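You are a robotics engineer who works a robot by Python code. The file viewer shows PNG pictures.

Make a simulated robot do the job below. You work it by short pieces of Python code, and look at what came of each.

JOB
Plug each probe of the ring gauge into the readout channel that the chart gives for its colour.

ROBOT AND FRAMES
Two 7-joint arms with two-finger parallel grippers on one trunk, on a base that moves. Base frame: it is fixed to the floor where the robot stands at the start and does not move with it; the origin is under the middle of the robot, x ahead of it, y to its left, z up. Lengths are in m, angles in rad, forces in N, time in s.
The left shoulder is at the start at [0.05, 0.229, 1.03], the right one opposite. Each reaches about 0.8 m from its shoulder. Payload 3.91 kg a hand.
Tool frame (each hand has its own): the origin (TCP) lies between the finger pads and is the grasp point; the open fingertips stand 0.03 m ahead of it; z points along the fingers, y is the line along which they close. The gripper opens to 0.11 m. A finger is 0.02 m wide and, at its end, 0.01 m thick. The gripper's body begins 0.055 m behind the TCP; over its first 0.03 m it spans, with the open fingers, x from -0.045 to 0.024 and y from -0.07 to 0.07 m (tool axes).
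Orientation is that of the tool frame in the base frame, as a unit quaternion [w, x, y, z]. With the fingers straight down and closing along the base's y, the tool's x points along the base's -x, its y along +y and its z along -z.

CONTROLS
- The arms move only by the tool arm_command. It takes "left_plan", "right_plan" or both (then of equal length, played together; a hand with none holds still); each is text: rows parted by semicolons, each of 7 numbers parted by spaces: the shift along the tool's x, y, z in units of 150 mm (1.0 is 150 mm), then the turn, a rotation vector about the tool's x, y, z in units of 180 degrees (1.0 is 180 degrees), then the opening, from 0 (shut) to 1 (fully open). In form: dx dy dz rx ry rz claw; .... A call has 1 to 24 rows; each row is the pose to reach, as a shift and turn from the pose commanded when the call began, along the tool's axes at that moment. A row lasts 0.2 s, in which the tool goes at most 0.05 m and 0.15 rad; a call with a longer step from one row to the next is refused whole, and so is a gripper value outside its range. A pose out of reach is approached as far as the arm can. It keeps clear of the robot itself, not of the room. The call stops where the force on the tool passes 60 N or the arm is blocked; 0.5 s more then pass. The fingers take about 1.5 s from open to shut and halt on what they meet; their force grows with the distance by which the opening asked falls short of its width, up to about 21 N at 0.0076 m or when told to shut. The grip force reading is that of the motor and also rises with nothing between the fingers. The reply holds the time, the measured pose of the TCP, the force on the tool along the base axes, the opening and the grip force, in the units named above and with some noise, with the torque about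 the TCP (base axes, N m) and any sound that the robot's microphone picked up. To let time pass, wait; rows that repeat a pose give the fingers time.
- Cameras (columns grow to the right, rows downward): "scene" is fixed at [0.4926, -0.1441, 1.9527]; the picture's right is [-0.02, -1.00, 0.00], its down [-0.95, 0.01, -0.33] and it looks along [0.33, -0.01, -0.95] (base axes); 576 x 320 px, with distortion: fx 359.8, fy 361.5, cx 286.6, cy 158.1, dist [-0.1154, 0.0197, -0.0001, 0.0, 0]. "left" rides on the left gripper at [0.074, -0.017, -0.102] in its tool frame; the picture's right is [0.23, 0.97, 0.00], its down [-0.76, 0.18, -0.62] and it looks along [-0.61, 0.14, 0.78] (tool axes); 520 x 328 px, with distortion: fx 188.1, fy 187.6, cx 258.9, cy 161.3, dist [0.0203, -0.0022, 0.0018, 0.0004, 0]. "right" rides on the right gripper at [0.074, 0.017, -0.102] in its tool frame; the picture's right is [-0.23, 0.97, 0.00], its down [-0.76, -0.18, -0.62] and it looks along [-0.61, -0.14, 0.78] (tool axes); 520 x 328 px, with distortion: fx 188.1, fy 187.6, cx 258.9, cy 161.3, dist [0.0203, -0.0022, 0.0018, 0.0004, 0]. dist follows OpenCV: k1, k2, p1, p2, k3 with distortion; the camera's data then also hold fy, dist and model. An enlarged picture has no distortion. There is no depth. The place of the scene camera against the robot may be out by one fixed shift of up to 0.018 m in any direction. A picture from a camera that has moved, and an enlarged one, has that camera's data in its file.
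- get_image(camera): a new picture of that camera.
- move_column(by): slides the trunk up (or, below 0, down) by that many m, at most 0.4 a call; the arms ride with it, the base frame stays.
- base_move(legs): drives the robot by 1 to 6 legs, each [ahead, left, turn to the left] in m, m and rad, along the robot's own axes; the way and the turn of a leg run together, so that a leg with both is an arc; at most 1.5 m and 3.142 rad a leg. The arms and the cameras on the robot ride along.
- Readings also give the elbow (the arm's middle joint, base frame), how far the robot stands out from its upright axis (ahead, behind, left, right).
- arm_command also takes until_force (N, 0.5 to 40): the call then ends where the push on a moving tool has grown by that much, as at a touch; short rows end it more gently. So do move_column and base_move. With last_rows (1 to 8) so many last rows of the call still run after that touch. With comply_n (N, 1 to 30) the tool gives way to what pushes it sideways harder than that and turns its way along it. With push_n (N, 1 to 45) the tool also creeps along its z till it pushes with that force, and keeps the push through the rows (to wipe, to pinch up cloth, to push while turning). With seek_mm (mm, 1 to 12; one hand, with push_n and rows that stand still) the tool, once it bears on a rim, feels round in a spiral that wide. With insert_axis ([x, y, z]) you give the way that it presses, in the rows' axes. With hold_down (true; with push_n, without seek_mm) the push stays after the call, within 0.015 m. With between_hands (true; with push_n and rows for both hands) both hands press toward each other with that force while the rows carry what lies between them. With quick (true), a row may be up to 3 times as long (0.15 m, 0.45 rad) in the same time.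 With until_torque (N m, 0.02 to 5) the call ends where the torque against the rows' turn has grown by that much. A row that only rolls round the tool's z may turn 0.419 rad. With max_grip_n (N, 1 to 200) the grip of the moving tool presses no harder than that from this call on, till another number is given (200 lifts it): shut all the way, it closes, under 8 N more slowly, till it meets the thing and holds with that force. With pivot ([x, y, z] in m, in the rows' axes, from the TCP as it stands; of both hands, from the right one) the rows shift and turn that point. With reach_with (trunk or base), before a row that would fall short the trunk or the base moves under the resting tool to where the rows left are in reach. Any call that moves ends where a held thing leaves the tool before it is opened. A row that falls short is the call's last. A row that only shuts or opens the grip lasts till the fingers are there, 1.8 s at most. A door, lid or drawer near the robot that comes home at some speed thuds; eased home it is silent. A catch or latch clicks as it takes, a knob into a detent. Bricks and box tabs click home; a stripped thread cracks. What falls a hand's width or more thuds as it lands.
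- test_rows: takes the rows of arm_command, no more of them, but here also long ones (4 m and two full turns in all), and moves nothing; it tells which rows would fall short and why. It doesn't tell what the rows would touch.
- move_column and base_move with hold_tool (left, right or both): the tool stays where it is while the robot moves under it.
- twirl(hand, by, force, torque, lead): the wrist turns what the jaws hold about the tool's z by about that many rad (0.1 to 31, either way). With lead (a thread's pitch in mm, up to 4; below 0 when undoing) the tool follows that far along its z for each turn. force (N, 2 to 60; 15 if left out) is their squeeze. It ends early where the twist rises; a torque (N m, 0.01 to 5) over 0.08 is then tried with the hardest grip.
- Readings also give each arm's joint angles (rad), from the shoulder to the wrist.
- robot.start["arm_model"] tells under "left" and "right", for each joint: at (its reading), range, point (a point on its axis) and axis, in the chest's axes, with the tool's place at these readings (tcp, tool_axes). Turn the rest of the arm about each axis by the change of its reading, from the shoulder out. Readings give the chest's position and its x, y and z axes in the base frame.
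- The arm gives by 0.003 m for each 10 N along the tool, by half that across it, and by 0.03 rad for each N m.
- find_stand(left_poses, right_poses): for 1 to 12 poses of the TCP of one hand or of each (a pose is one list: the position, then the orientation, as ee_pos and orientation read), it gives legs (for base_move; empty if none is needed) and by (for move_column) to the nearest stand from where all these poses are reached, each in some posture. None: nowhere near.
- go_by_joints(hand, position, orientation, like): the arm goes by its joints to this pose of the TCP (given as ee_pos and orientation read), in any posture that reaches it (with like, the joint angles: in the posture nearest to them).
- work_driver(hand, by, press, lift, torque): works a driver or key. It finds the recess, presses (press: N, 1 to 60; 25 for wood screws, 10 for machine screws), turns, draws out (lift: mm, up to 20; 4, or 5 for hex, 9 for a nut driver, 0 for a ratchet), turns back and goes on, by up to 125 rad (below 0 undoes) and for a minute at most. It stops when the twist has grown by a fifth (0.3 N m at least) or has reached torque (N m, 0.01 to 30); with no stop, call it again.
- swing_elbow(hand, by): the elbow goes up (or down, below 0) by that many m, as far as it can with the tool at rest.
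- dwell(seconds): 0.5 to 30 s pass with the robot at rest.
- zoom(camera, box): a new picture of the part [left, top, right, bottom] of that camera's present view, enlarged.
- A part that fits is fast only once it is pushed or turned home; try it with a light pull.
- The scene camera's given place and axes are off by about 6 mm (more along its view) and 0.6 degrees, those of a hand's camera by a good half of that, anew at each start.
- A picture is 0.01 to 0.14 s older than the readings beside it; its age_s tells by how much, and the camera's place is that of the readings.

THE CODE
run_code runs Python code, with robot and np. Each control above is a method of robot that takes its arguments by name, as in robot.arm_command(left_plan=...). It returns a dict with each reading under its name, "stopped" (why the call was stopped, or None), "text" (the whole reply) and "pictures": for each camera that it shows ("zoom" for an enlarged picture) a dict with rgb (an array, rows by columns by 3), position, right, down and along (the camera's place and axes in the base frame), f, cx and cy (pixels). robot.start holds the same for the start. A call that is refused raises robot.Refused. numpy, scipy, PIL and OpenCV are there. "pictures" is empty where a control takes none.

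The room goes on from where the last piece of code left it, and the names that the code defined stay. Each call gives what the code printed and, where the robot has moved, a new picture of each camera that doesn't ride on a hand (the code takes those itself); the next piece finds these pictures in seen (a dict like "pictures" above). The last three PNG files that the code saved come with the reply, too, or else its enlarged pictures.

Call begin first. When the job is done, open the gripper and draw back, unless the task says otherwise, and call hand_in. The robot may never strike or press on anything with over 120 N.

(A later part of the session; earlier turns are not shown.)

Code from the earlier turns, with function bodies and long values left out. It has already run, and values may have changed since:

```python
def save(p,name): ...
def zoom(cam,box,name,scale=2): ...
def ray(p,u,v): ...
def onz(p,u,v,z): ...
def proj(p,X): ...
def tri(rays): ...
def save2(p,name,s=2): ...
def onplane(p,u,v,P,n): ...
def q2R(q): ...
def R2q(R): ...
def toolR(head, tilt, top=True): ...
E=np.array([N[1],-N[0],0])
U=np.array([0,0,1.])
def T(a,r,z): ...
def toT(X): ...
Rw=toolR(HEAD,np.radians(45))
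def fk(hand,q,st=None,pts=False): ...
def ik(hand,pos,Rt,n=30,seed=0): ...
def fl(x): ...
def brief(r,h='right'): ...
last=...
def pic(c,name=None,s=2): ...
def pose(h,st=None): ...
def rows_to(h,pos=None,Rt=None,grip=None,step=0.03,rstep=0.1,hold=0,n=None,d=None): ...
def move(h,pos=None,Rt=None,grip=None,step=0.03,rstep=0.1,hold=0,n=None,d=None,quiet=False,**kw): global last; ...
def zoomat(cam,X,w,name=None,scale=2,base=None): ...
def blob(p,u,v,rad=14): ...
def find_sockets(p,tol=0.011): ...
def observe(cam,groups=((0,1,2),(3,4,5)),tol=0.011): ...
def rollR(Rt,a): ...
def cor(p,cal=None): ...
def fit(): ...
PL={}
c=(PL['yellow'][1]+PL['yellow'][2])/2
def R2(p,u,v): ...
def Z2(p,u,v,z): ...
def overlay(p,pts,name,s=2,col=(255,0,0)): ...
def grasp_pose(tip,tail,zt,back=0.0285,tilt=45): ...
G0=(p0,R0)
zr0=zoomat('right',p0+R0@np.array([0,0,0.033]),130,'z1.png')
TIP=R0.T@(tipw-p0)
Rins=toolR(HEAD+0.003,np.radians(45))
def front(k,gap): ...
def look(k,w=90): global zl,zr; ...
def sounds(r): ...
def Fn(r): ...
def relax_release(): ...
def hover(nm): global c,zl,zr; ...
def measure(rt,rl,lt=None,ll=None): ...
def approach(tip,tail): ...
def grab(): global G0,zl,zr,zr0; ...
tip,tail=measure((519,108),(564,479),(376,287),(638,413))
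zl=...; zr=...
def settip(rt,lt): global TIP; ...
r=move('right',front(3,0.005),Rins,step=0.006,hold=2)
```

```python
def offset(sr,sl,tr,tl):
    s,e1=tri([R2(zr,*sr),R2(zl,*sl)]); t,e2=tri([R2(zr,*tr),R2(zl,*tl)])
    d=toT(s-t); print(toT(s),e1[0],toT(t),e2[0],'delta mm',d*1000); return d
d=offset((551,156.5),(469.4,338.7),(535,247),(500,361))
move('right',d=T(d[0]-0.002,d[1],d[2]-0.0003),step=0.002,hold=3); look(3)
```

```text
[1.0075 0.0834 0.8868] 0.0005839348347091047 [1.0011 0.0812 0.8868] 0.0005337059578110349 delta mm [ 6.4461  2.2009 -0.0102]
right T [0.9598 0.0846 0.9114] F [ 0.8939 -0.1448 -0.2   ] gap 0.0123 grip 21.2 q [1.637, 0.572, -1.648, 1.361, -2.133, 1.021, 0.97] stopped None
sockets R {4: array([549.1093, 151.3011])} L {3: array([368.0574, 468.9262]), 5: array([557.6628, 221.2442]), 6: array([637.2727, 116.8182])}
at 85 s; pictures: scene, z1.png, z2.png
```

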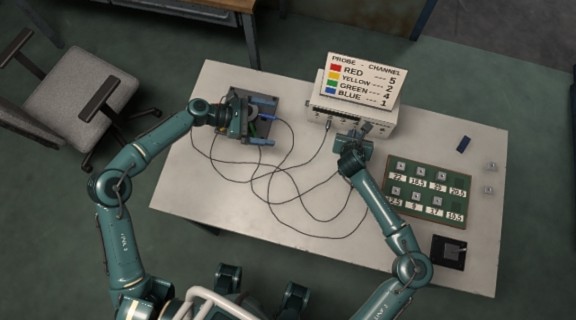

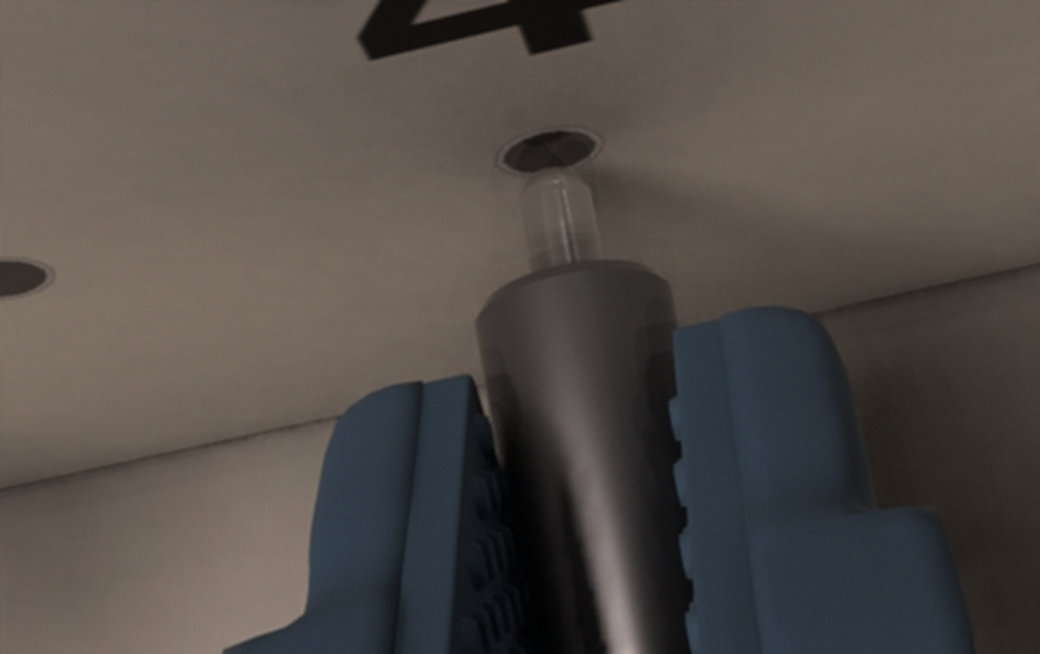

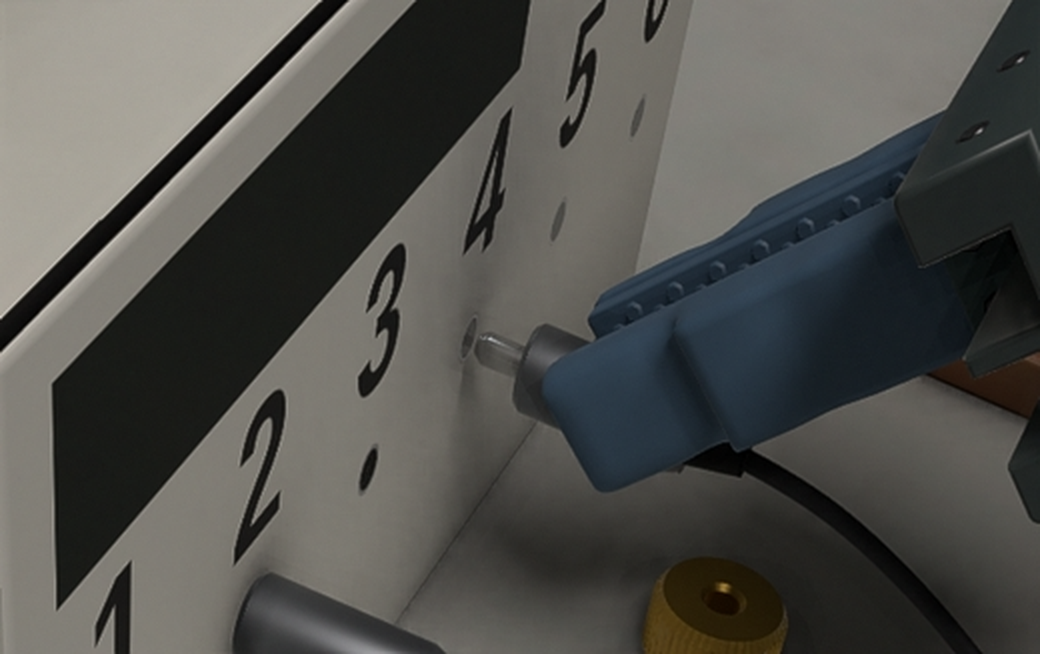

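```python
def push_home(maxn=16):
    start=toT(last['right_ee_pos'])[0]; snapped=False; side=np.zeros(2)
    for i in range(maxn):
        r=move('right',d=T(0.002 if not snapped else 0.0015,side[0],side[1]),step=0.001,hold=3); sounds(r)
        if 'snap' in r['text']: snapped=True
        F=toT(r['right_contact_force']); side=np.where(np.abs(F[1:])>2.0,np.clip(F[1:]*0.00015,-0.0005,0.0005),0)
        gone=toT(r['right_ee_pos'])[0]-start
        if F[0]<-17 or (F[0]<-9 and gone<0.004): break
    print('snapped',snapped,'gone',gone); return snapped
ok=push_home(); look(3)
```

```text
right T [0.9618 0.0852 0.9112] F [-0.9042  1.6007  0.2   ] gap 0.0123 grip 21.1 q [1.635, 0.567, -1.648, 1.351, -2.131, 1.019, 0.967] stopped None
right T [0.9641 0.0843 0.911 ] F [-2.9702  2.3828 -0.6   ] gap 0.0123 grip 20.8 q [1.635, 0.562, -1.646, 1.337, -2.119, 1.016, 0.948] stopped None
right T [0.9651 0.085  0.912 ] F [-5.572   1.2379  0.8   ] gap 0.0123 grip 21.0 q [1.634, 0.562, -1.644, 1.33, -2.117, 1.012, 0.942] stopped None
right T [0.9672 0.0856 0.9126] F [-5.9682  0.9329  1.5   ] gap 0.0123 grip 21.3 q [1.634, 0.559, -1.642, 1.325, -2.115, 1.011, 0.937] stopped None
right T [0.9665 0.0845 0.9118] F [-9.5922  0.5912  1.6   ] gap 0.0123 grip 21.0 q [1.632, 0.555, -1.642, 1.314, -2.108, 1.011, 0.929] stopped None
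right T [0.9697 0.0845 0.9126] F [-8.2589  2.4002  0.8   ] gap 0.0123 grip 20.8 q [1.632, 0.545, -1.641, 1.297, -2.107, 1.007, 0.922] stopped None
right T [0.9722 0.0855 0.9116] F [-8.6551  2.0952  2.1   ] gap 0.0123 grip 21.1 q [1.63, 0.541, -1.639, 1.286, -2.103, 1.005, 0.916] stopped None
   >> heard: snap
right T [0.9723 0.0854 0.9117] F [-14.6557   1.7916   2.2   ] gap 0.0123 grip 20.9 q [1.63, 0.538, -1.639, 1.279, -2.096, 1.005, 0.908] stopped None
right T [0.9725 0.0854 0.9118] F [-16.24     2.4397   1.1   ] gap 0.0123 grip 20.7 q [1.63, 0.534, -1.637, 1.274, -2.091, 1.009, 0.902] stopped None
right T [0.9726 0.0855 0.9118] F [-19.1092   2.1995   0.9   ] gap 0.0123 grip 21.4 q [1.63, 0.534, -1.637, 1.269, -2.084, 1.009, 0.895] stopped None
snapped True gone 0.012809663918718295
sockets R {} L {3: array([377.1446, 473.5744]), 5: array([566.5526, 227.3421])}
at 97 s; pictures: scene, z1.png, z2.png
```

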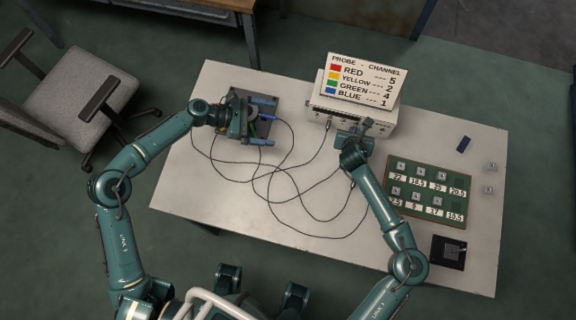

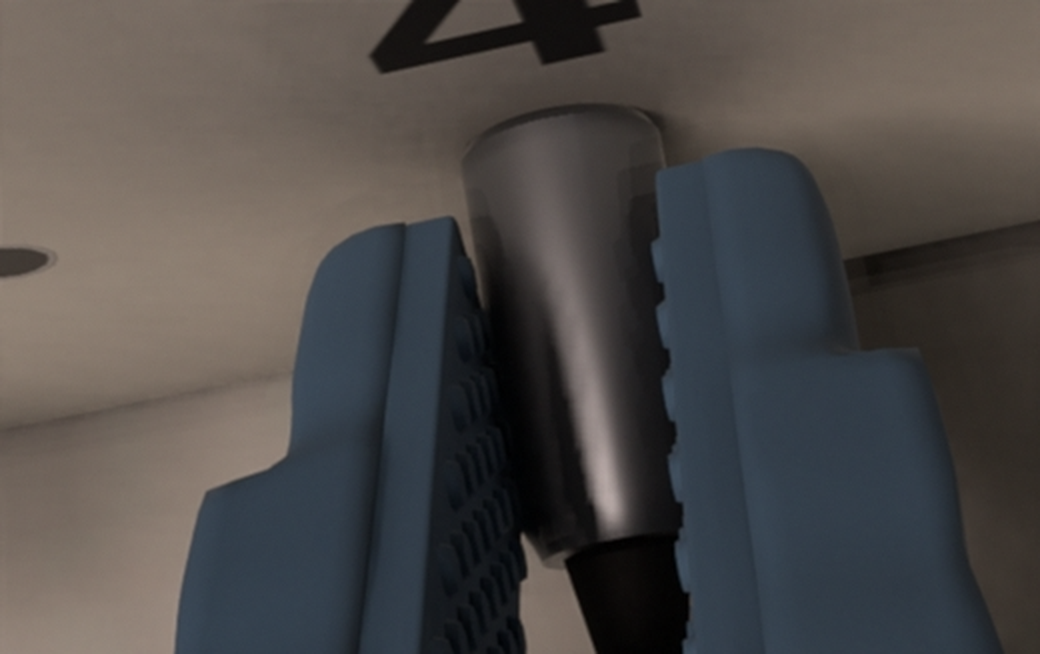

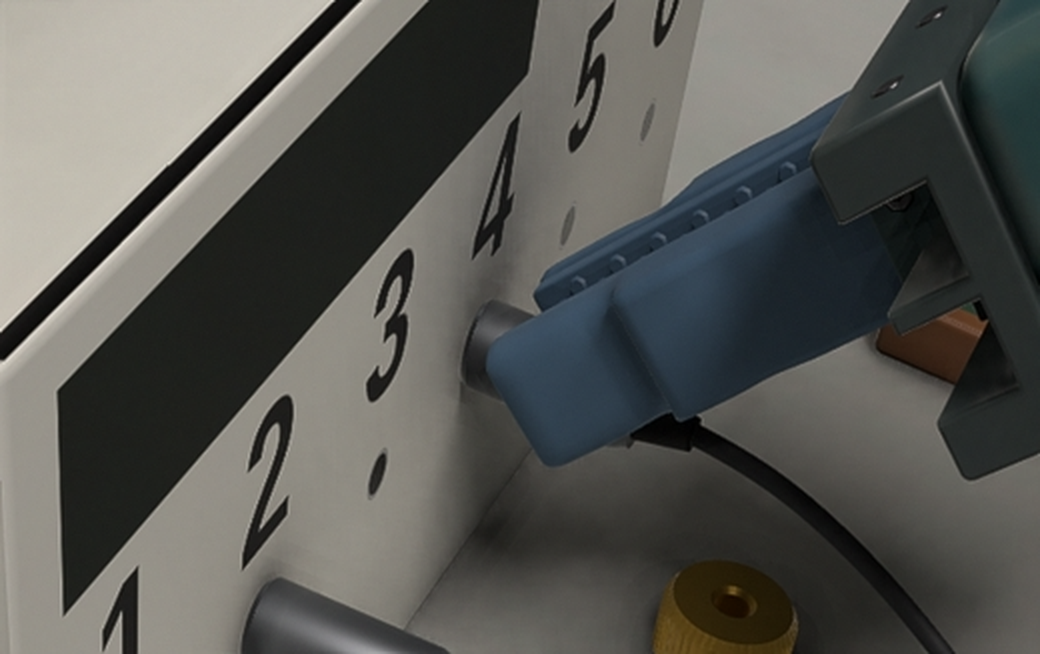

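```python
relax_release()
hover('red')
zs=zoom('scene',[180,95,400,245],'z3.png')
```

```text
right T [0.9725 0.0855 0.9116] F [-10.0363   1.2337   1.1   ] gap 0.0123 grip 20.6 q [1.63, 0.538, -1.637, 1.279, -2.094, 1.007, 0.904] stopped None
right T [0.9725 0.0855 0.9115] F [-8.6715  0.5428 -1.    ] gap 0.0123 grip 20.9 q [1.63, 0.539, -1.637, 1.283, -2.096, 1.005, 0.908] stopped None
right T [0.9725 0.0855 0.9114] F [-7.2691  0.3605 -0.3   ] gap 0.0123 grip 20.5 q [1.628, 0.543, -1.637, 1.286, -2.1, 1.004, 0.909] stopped None
right T [0.9723 0.0854 0.9113] F [-2.5209  1.0123  0.1   ] gap 0.0123 grip 20.8 q [1.639, 0.543, -1.662, 1.29, -2.096, 0.99, 0.925] stopped None
right T [0.9723 0.0857 0.9112] F [-1.5368 -2.1675  0.1   ] gap 0.0123 grip 21.5 q [1.639, 0.546, -1.66, 1.293, -2.096, 0.986, 0.923] stopped None
right T [0.9723 0.0857 0.9112] F [-1.6064 -2.0444 -0.1   ] gap 0.0123 grip 21.0 q [1.639, 0.546, -1.66, 1.293, -2.096, 0.986, 0.923] stopped None
right T [0.9722 0.0857 0.9111] F [ 1.3375 -2.6554 -0.3   ] gap 0.0123 grip 20.5 q [1.639, 0.548, -1.66, 1.299, -2.103, 0.984, 0.929] stopped None
right T [0.9723 0.0857 0.9113] F [-3.3035 -2.9218 -0.3   ] gap 0.0123 grip 20.9 q [1.639, 0.545, -1.66, 1.292, -2.096, 0.986, 0.922] stopped None
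right T [0.9723 0.0857 0.9113] F [ 0.9794 -0.5837  0.2   ] gap 0.0274 grip 0.1 q [1.639, 0.546, -1.658, 1.293, -2.094, 0.986, 0.922] stopped None
right T [0.9576 0.0854 0.9327] F [0.2731 0.2355 0.1   ] gap 0.0274 grip 0.0 q [1.674, 0.581, -1.646, 1.37, -2.091, 1.042, 0.949] stopped None
right T [0.9298 0.0869 0.9784] F [ 0.3318 -0.2998  0.7   ] gap 0.0274 grip 0.0 q [1.754, 0.642, -1.606, 1.494, -2.046, 1.154, 0.958] stopped None
right T [0.8054 0.1185 0.9408] F [ 1.1134 -0.102   0.    ] gap 0.0381 grip 0.2 q [1.724, 0.976, -1.635, 2.08, -2.194, 1.253, 1.21] stopped None
at 111 s; pictures: scene, z1.png, z2.png, z3.png
```

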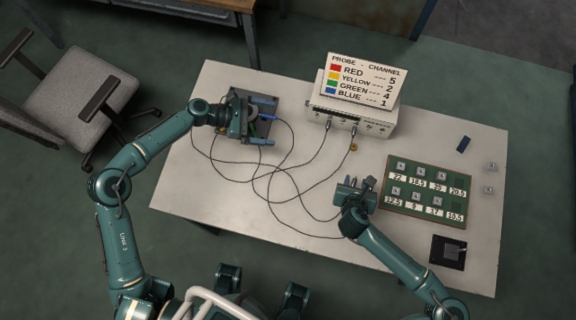

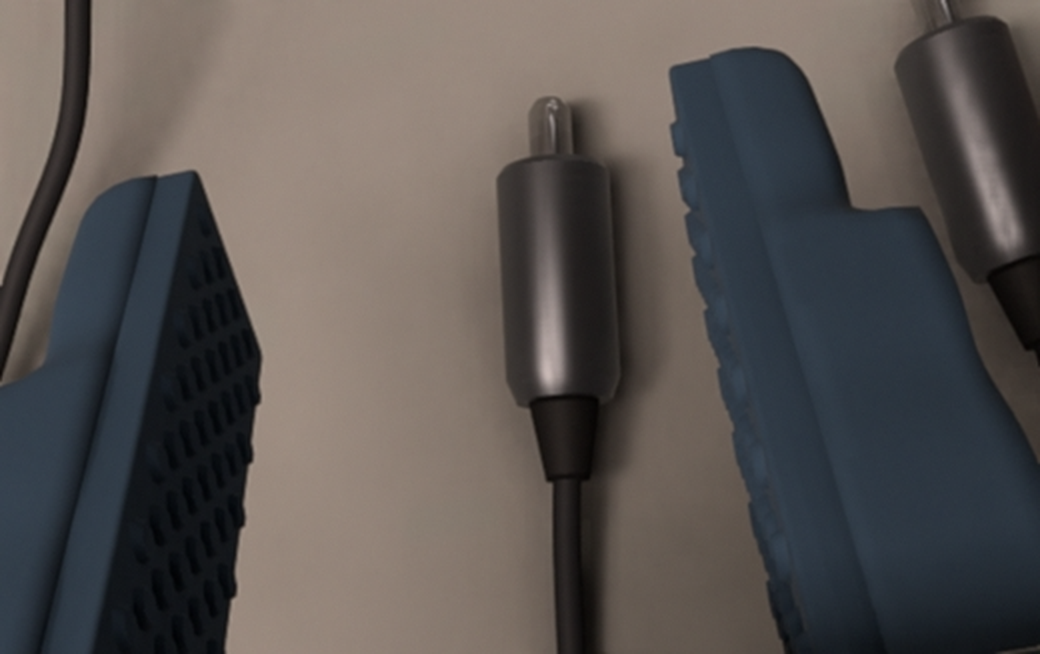

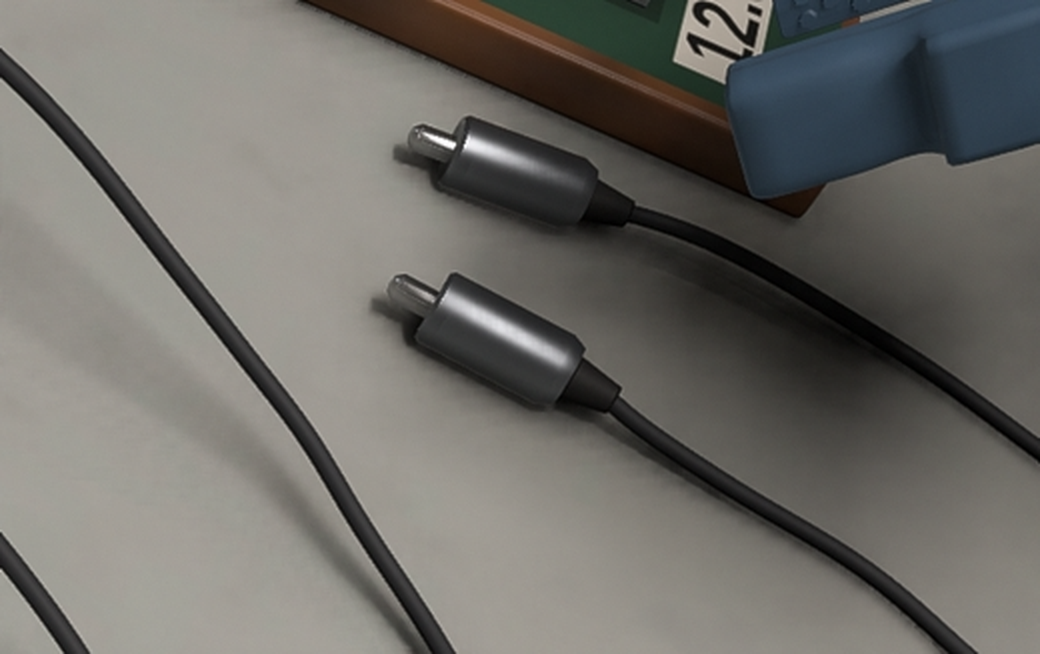

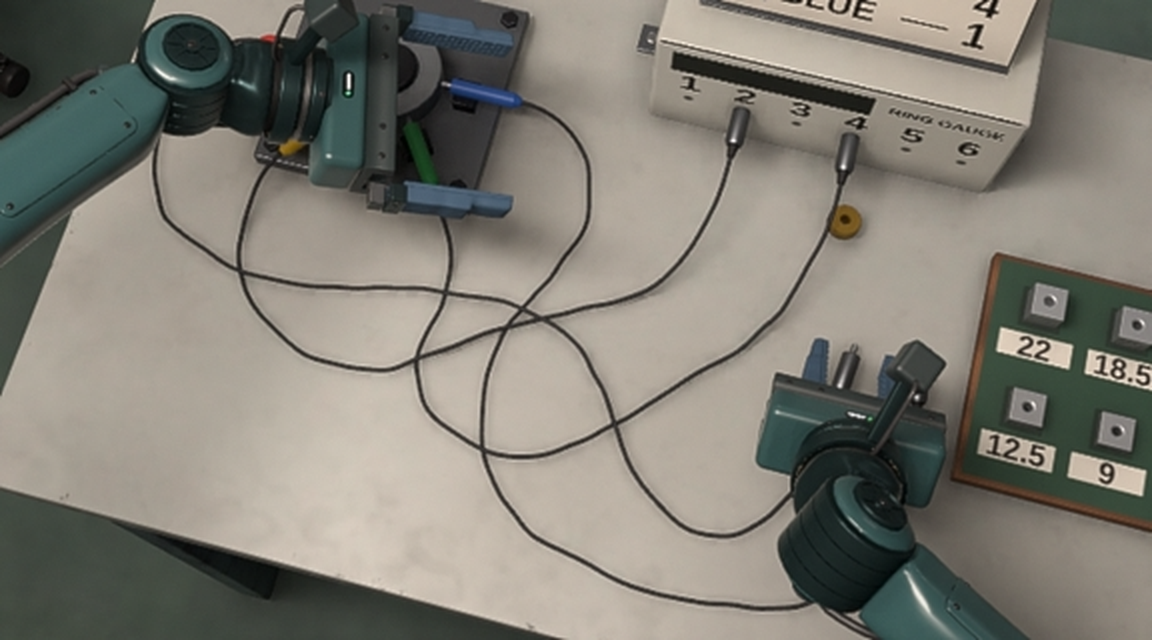

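```python
tip,tail=measure((549,98),(568,477),(391,286),(615,399))
r=approach(tip,tail)
if abs(r['right_ee_pos'][2]-0.8685)<0.002: grab()
else: zr=zoomat('right',c,130,'z1.png'); zl=zoomat('left',c,90,'z2.png')
```

```text
right only [0.8605 0.1242 0.8465] [0.8129 0.1188 0.8465] 0.0479374666092429
tri [0.8621 0.1244 0.8445] 0.0008315336136203112 [0.8139 0.119  0.8456] 0.0008813063276764168
right T [0.8176 0.1179 0.8951] F [-0.5301 -0.7867  0.5   ] gap 0.0301 grip 0.1 q [1.655, 0.908, -1.705, 2.03, -2.325, 1.271, 1.384] stopped None
right T [0.8191 0.1201 0.8755] F [ 0.2411  0.8671 -1.1   ] gap 0.0301 grip 0.0 q [1.613, 0.909, -1.719, 2.019, -2.374, 1.243, 1.4] stopped None
right T [0.8197 0.1215 0.8688] F [-0.1659  0.1499  1.1   ] gap 0.0301 grip 0.1 q [1.593, 0.909, -1.721, 2.014, -2.395, 1.232, 1.405] stopped stopped in row 8 (right hand): the force on the tool changed by as much as was asked; the commanded pose now lies on the row's line, as far along as the tool got
right T [0.8196 0.1216 0.8688] F [-0.9367  0.3642 -0.5   ] gap 0.0174 grip 0.2 q [1.593, 0.909, -1.721, 2.014, -2.395, 1.232, 1.405] stopped None
right T [0.8196 0.1217 0.8688] F [ 0.5193  0.3746 -0.4   ] gap 0.0132 grip 20.9 q [1.593, 0.908, -1.721, 2.014, -2.395, 1.237, 1.41] stopped None
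right T [0.8196 0.12   0.9183] F [-0.289   0.0804  1.5   ] gap 0.0132 grip 21.4 q [1.674, 0.913, -1.651, 2.019, -2.271, 1.304, 1.333] stopped None
at 119 s; pictures: scene, z1.png, z2.png, z3.png
```

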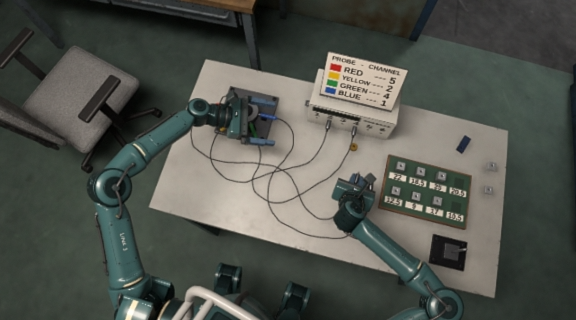

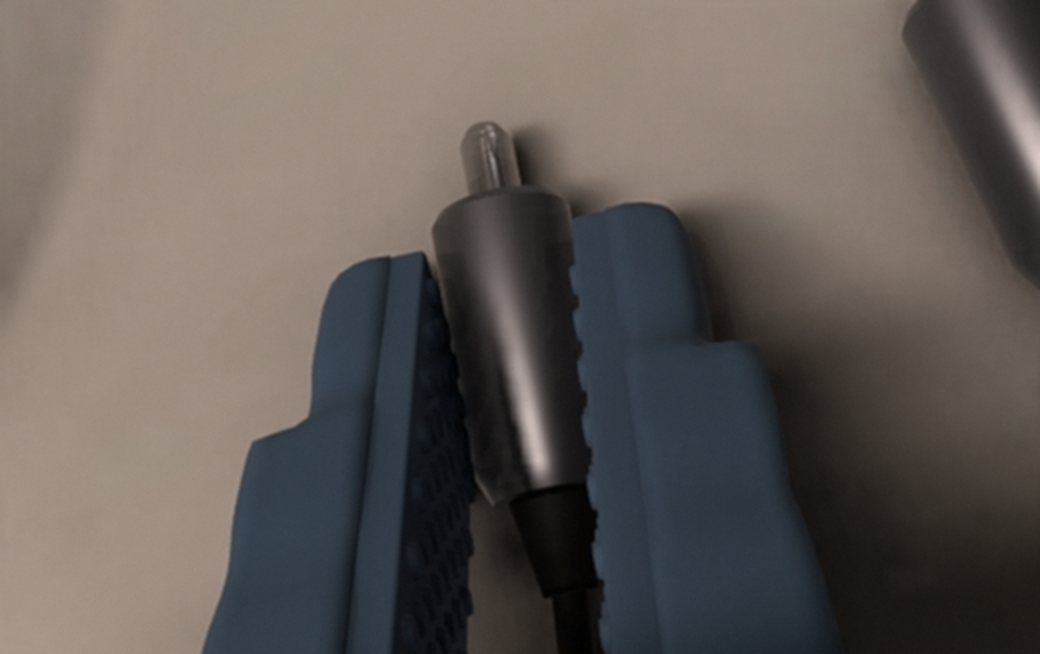

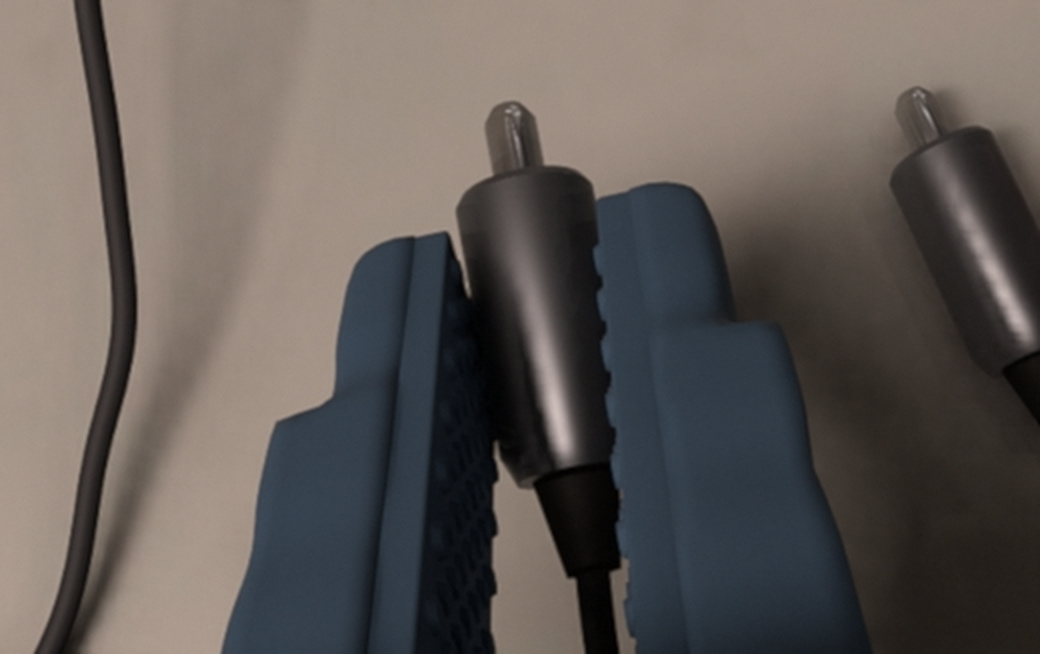

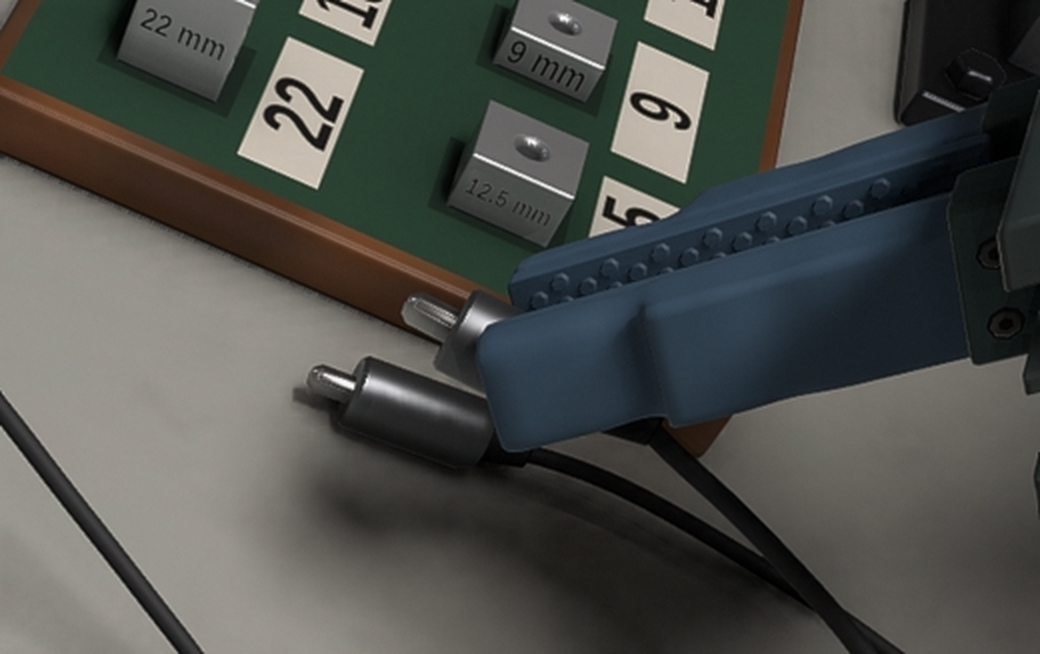

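```python
settip((510,102),(404,306))
r=move('right',front(4,0.04)+U*0.005+E*0.004,Rins,step=0.012,hold=1); sounds(r)
r=move('right',front(4,0.005)+E*0.002,Rins,step=0.006,hold=2); sounds(r)
look(4)
```

```text
tip tool [ 0.0138 -0.0001  0.0488] 0.0002630266777787547
right T [0.9207 0.1282 0.9183] F [-0.2463 -0.1391 -0.4   ] gap 0.0131 grip 20.7 q [1.63, 0.768, -1.625, 1.58, -2.155, 1.051, 0.986] stopped None
right T [0.9585 0.1252 0.9121] F [-0.3802 -0.6208  0.1   ] gap 0.0131 grip 21.0 q [1.607, 0.672, -1.628, 1.386, -2.119, 0.977, 0.894] stopped None
sockets R {5: array([531.4062, 159.6198])} L {3: array([288.0192, 584.75  ]), 5: array([478.1429, 336.5357])}
at 124 s; pictures: scene, z1.png, z2.png
```

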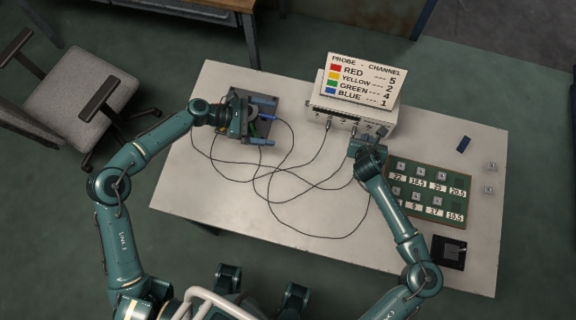

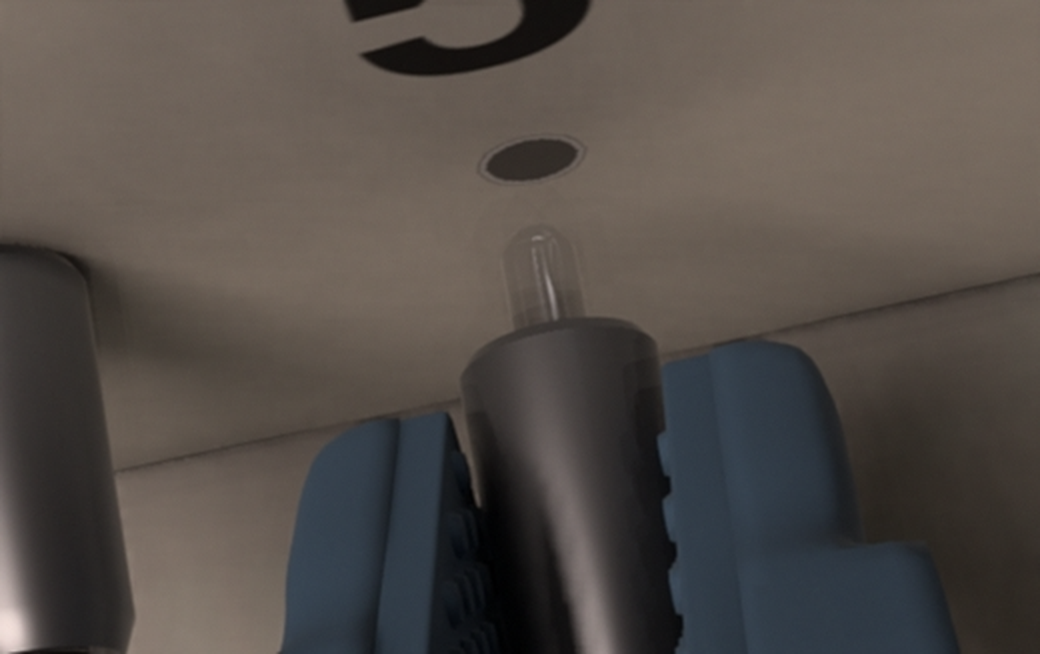

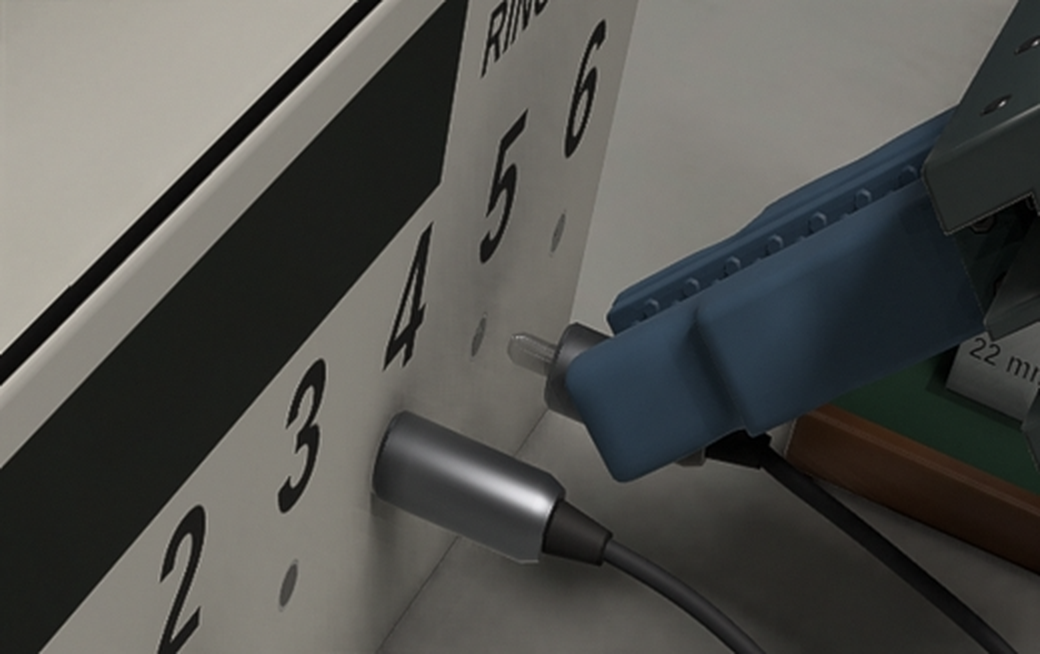

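```python
d=offset((531.4,159.6),(478.5,336),(539,235),(513,346))
move('right',d=T(d[0]-0.002,d[1],d[2]-0.0001),step=0.002,hold=3); look(4)
```

```text
[1.0065 0.1238 0.889 ] 0.0002508295409342128 [1.0002 0.1236 0.8901] 2.393974537383235e-05 delta mm [ 6.3014  0.1901 -1.0654]
right T [0.9605 0.1258 0.9119] F [-0.1283  0.6584  0.    ] gap 0.0131 grip 21.0 q [1.604, 0.663, -1.627, 1.368, -2.115, 0.972, 0.885] stopped None
sockets R {5: array([548.1112, 169.5663])} L {3: array([288.2692, 584.5385]), 5: array([477.8529, 335.9706])}
at 125 s; pictures: scene, z1.png, z2.png
```

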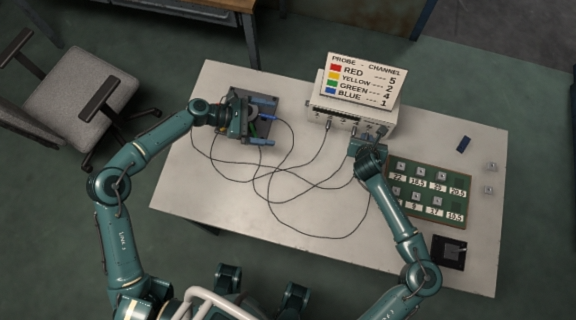

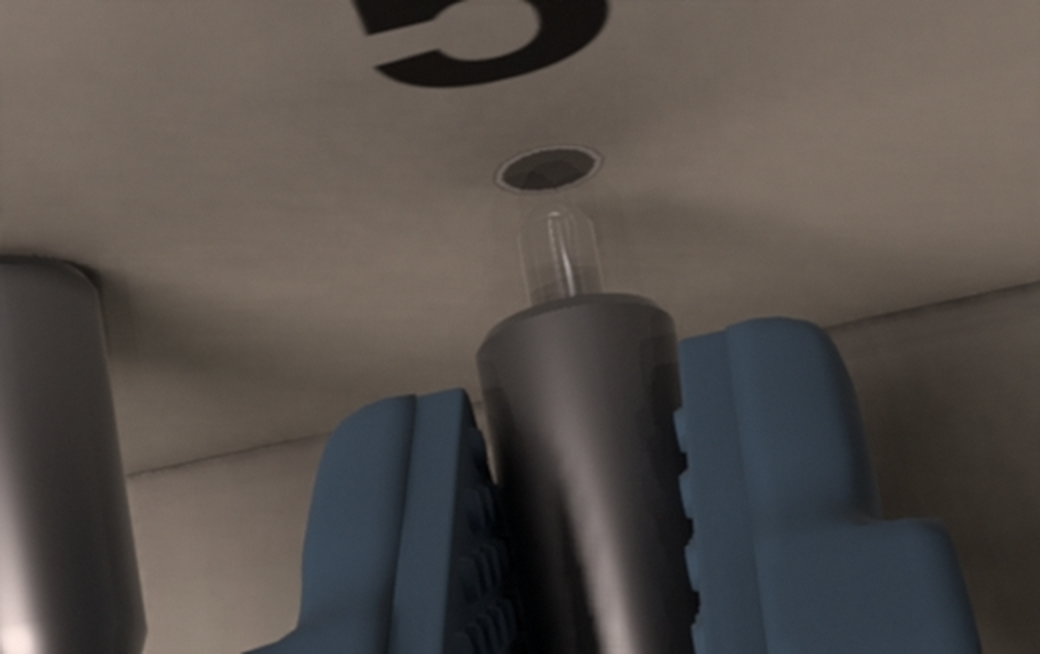

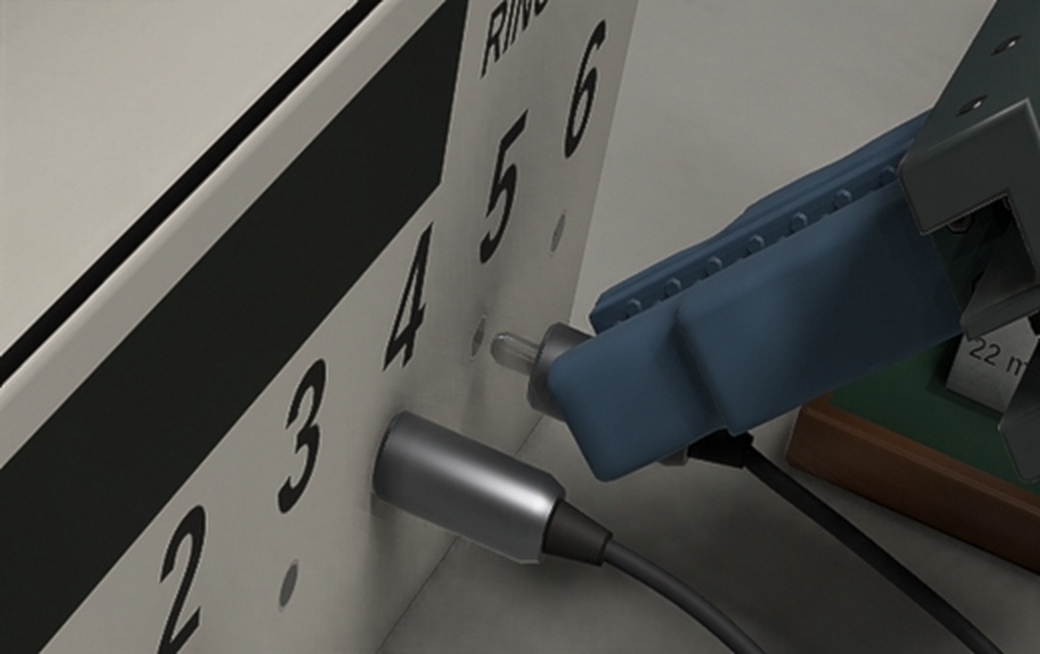

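```python
ok=push_home(); look(4)
```

```text
right T [0.9635 0.1279 0.9103] F [ 1.3277  0.6688 -0.3   ] gap 0.0131 grip 20.8 q [1.604, 0.654, -1.627, 1.353, -2.112, 0.969, 0.878] stopped None
right T [0.9659 0.1264 0.9115] F [-1.8357  1.237   0.1   ] gap 0.0131 grip 20.9 q [1.602, 0.651, -1.625, 1.344, -2.108, 0.969, 0.873] stopped None
right T [0.9666 0.1266 0.9101] F [-3.4144  3.0252  0.    ] gap 0.0131 grip 21.6 q [1.602, 0.646, -1.625, 1.335, -2.105, 0.969, 0.867] stopped None
right T [0.9668 0.1264 0.9114] F [-4.8605 -0.3092 -1.3   ] gap 0.0131 grip 20.3 q [1.602, 0.644, -1.623, 1.326, -2.094, 0.969, 0.857] stopped None
right T [0.9691 0.1272 0.9109] F [-7.6009  0.6603  0.8   ] gap 0.0131 grip 21.2 q [1.602, 0.639, -1.621, 1.316, -2.093, 0.967, 0.853] stopped None
right T [0.9692 0.1262 0.9132] F [-11.567    2.0745   0.2   ] gap 0.0131 grip 20.6 q [1.602, 0.632, -1.621, 1.306, -2.087, 0.969, 0.846] stopped None
right T [0.9725 0.1267 0.9117] F [-9.2924  0.923   0.1   ] gap 0.0131 grip 21.3 q [1.6, 0.627, -1.62, 1.292, -2.086, 0.962, 0.838] stopped None
   >> heard: snap
right T [0.9738 0.1261 0.9115] F [-8.297   0.0235  0.2   ] gap 0.0131 grip 21.2 q [1.599, 0.623, -1.62, 1.286, -2.084, 0.962, 0.836] stopped None
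right T [0.9742 0.126  0.9116] F [-13.2585   2.3372   1.    ] gap 0.0131 grip 20.8 q [1.599, 0.62, -1.618, 1.279, -2.08, 0.963, 0.831] stopped None
right T [0.9743 0.1261 0.9117] F [-17.4873   2.0599  -0.5   ] gap 0.0131 grip 21.2 q [1.599, 0.618, -1.618, 1.274, -2.075, 0.965, 0.826] stopped None
snapped True gone 0.013789092725170149
sockets R {} L {3: array([290.2905, 587.1286])}
at 137 s; pictures: scene, z1.png, z2.png
```

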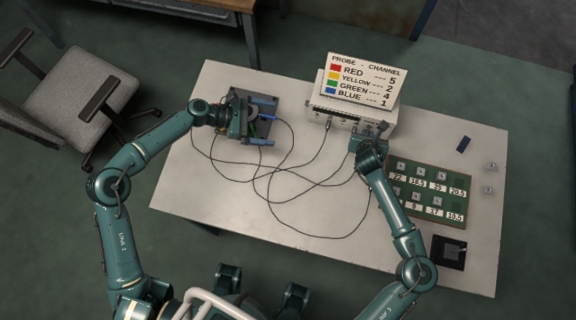

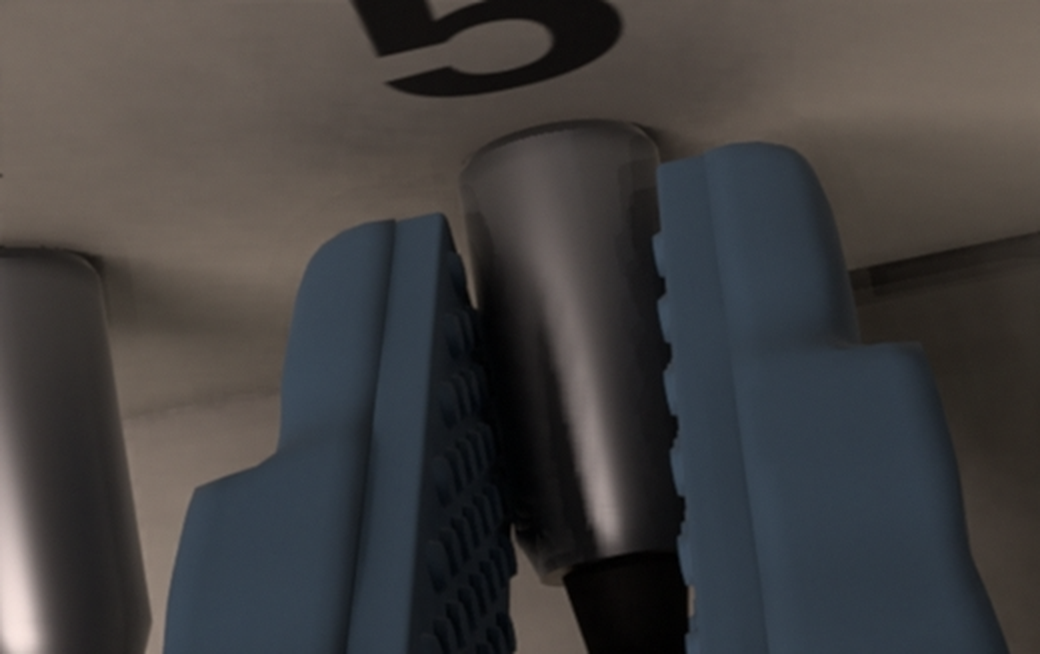

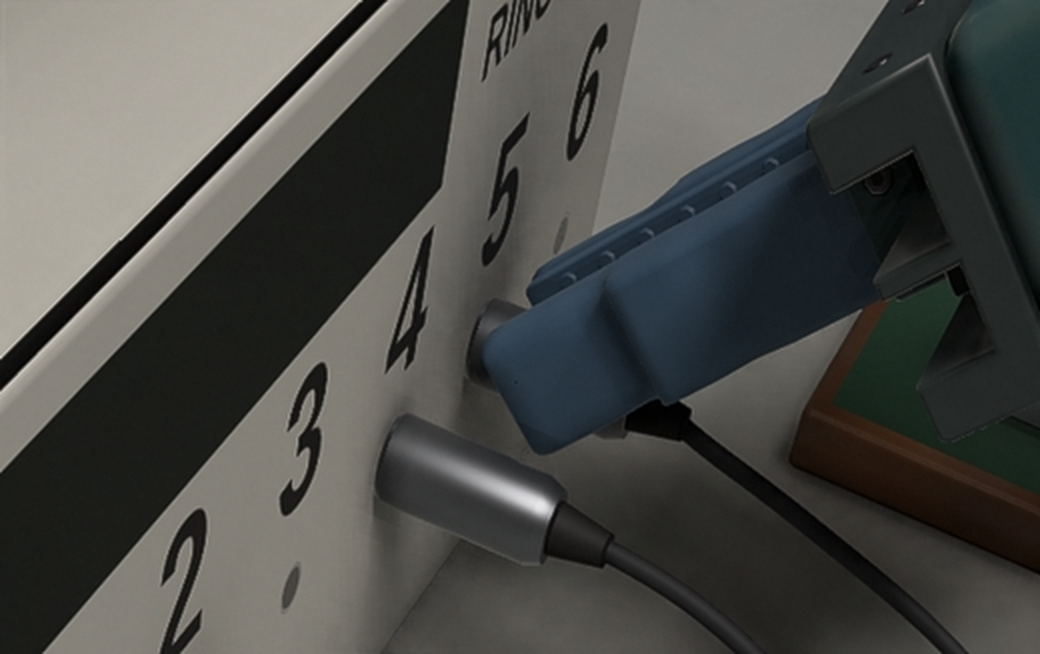

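```python
def relax_release():
    r=move('right',d=T(-0.003,0,0),step=0.001,hold=3)
    for i in range(10):
        if Fn(r)>1.2: break
        r=move('right',d=T(-0.001 if Fn(r)<-2 else -0.0007,0,0),hold=3); sounds(r)
    r=move('right',d=T(0.0012,0,0),hold=3)
    r=move('right',grip=0.21,hold=3); sounds(r)
    p0,R0=pose('right')
    r=move('right',d=-R0[:,2]*0.015+U*0.012,step=0.005); sounds(r)
    r=move('right',d=-R0[:,2]*0.04+U*0.02,step=0.02,hold=1); sounds(r)
relax_release()
hover('blue')
zs=zoom('scene',[180,95,400,245],'z3.png')
```

```text
right T [0.9742 0.1261 0.9115] F [-8.7519  0.2538 -0.8   ] gap 0.0131 grip 20.6 q [1.599, 0.623, -1.618, 1.285, -2.086, 0.96, 0.834] stopped None
right T [0.9742 0.1261 0.9115] F [-7.9863  0.7675  0.    ] gap 0.0131 grip 20.8 q [1.599, 0.623, -1.618, 1.285, -2.086, 0.96, 0.834] stopped None
right T [0.9741 0.1262 0.9113] F [-2.7945 -1.0913 -0.8   ] gap 0.0131 grip 20.7 q [1.597, 0.627, -1.618, 1.292, -2.091, 0.956, 0.838] stopped None
right T [0.974  0.1263 0.9112] F [-0.2787 -1.3756 -0.7   ] gap 0.0131 grip 21.0 q [1.597, 0.63, -1.616, 1.295, -2.093, 0.955, 0.84] stopped None
right T [0.974  0.1263 0.9112] F [-0.8784 -2.0392 -0.3   ] gap 0.0131 grip 21.1 q [1.597, 0.63, -1.616, 1.295, -2.093, 0.955, 0.84] stopped None
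right T [0.9739 0.1263 0.9112] F [ 1.9852 -2.9392 -0.4   ] gap 0.0131 grip 20.7 q [1.595, 0.632, -1.616, 1.299, -2.096, 0.951, 0.841] stopped None
right T [0.974  0.1263 0.9112] F [-1.5796 -1.948  -0.5   ] gap 0.0131 grip 20.6 q [1.595, 0.63, -1.616, 1.295, -2.093, 0.953, 0.838] stopped None
right T [0.9744 0.1286 0.9112] F [-0.6796  0.9155 -0.8   ] gap 0.0233 grip 0.1 q [1.595, 0.632, -1.616, 1.293, -2.093, 0.951, 0.836] stopped None
right T [0.9633 0.1273 0.9347] F [-0.0432 -1.6487 -0.1   ] gap 0.0233 grip 0.2 q [1.634, 0.661, -1.6, 1.358, -2.079, 1.007, 0.845] stopped None
right T [0.9337 0.1279 0.9829] F [-0.5781  0.1607  0.    ] gap 0.0233 grip 0.0 q [1.714, 0.726, -1.56, 1.487, -2.037, 1.124, 0.857] stopped None
right T [0.8124 0.1746 0.9418] F [0.2627 1.6914 0.4   ] gap 0.0382 grip 0.1 q [1.663, 1.124, -1.587, 2.049, -2.168, 1.159, 1.054] stopped None
at 149 s; pictures: scene, z1.png, z2.png, z3.png
```

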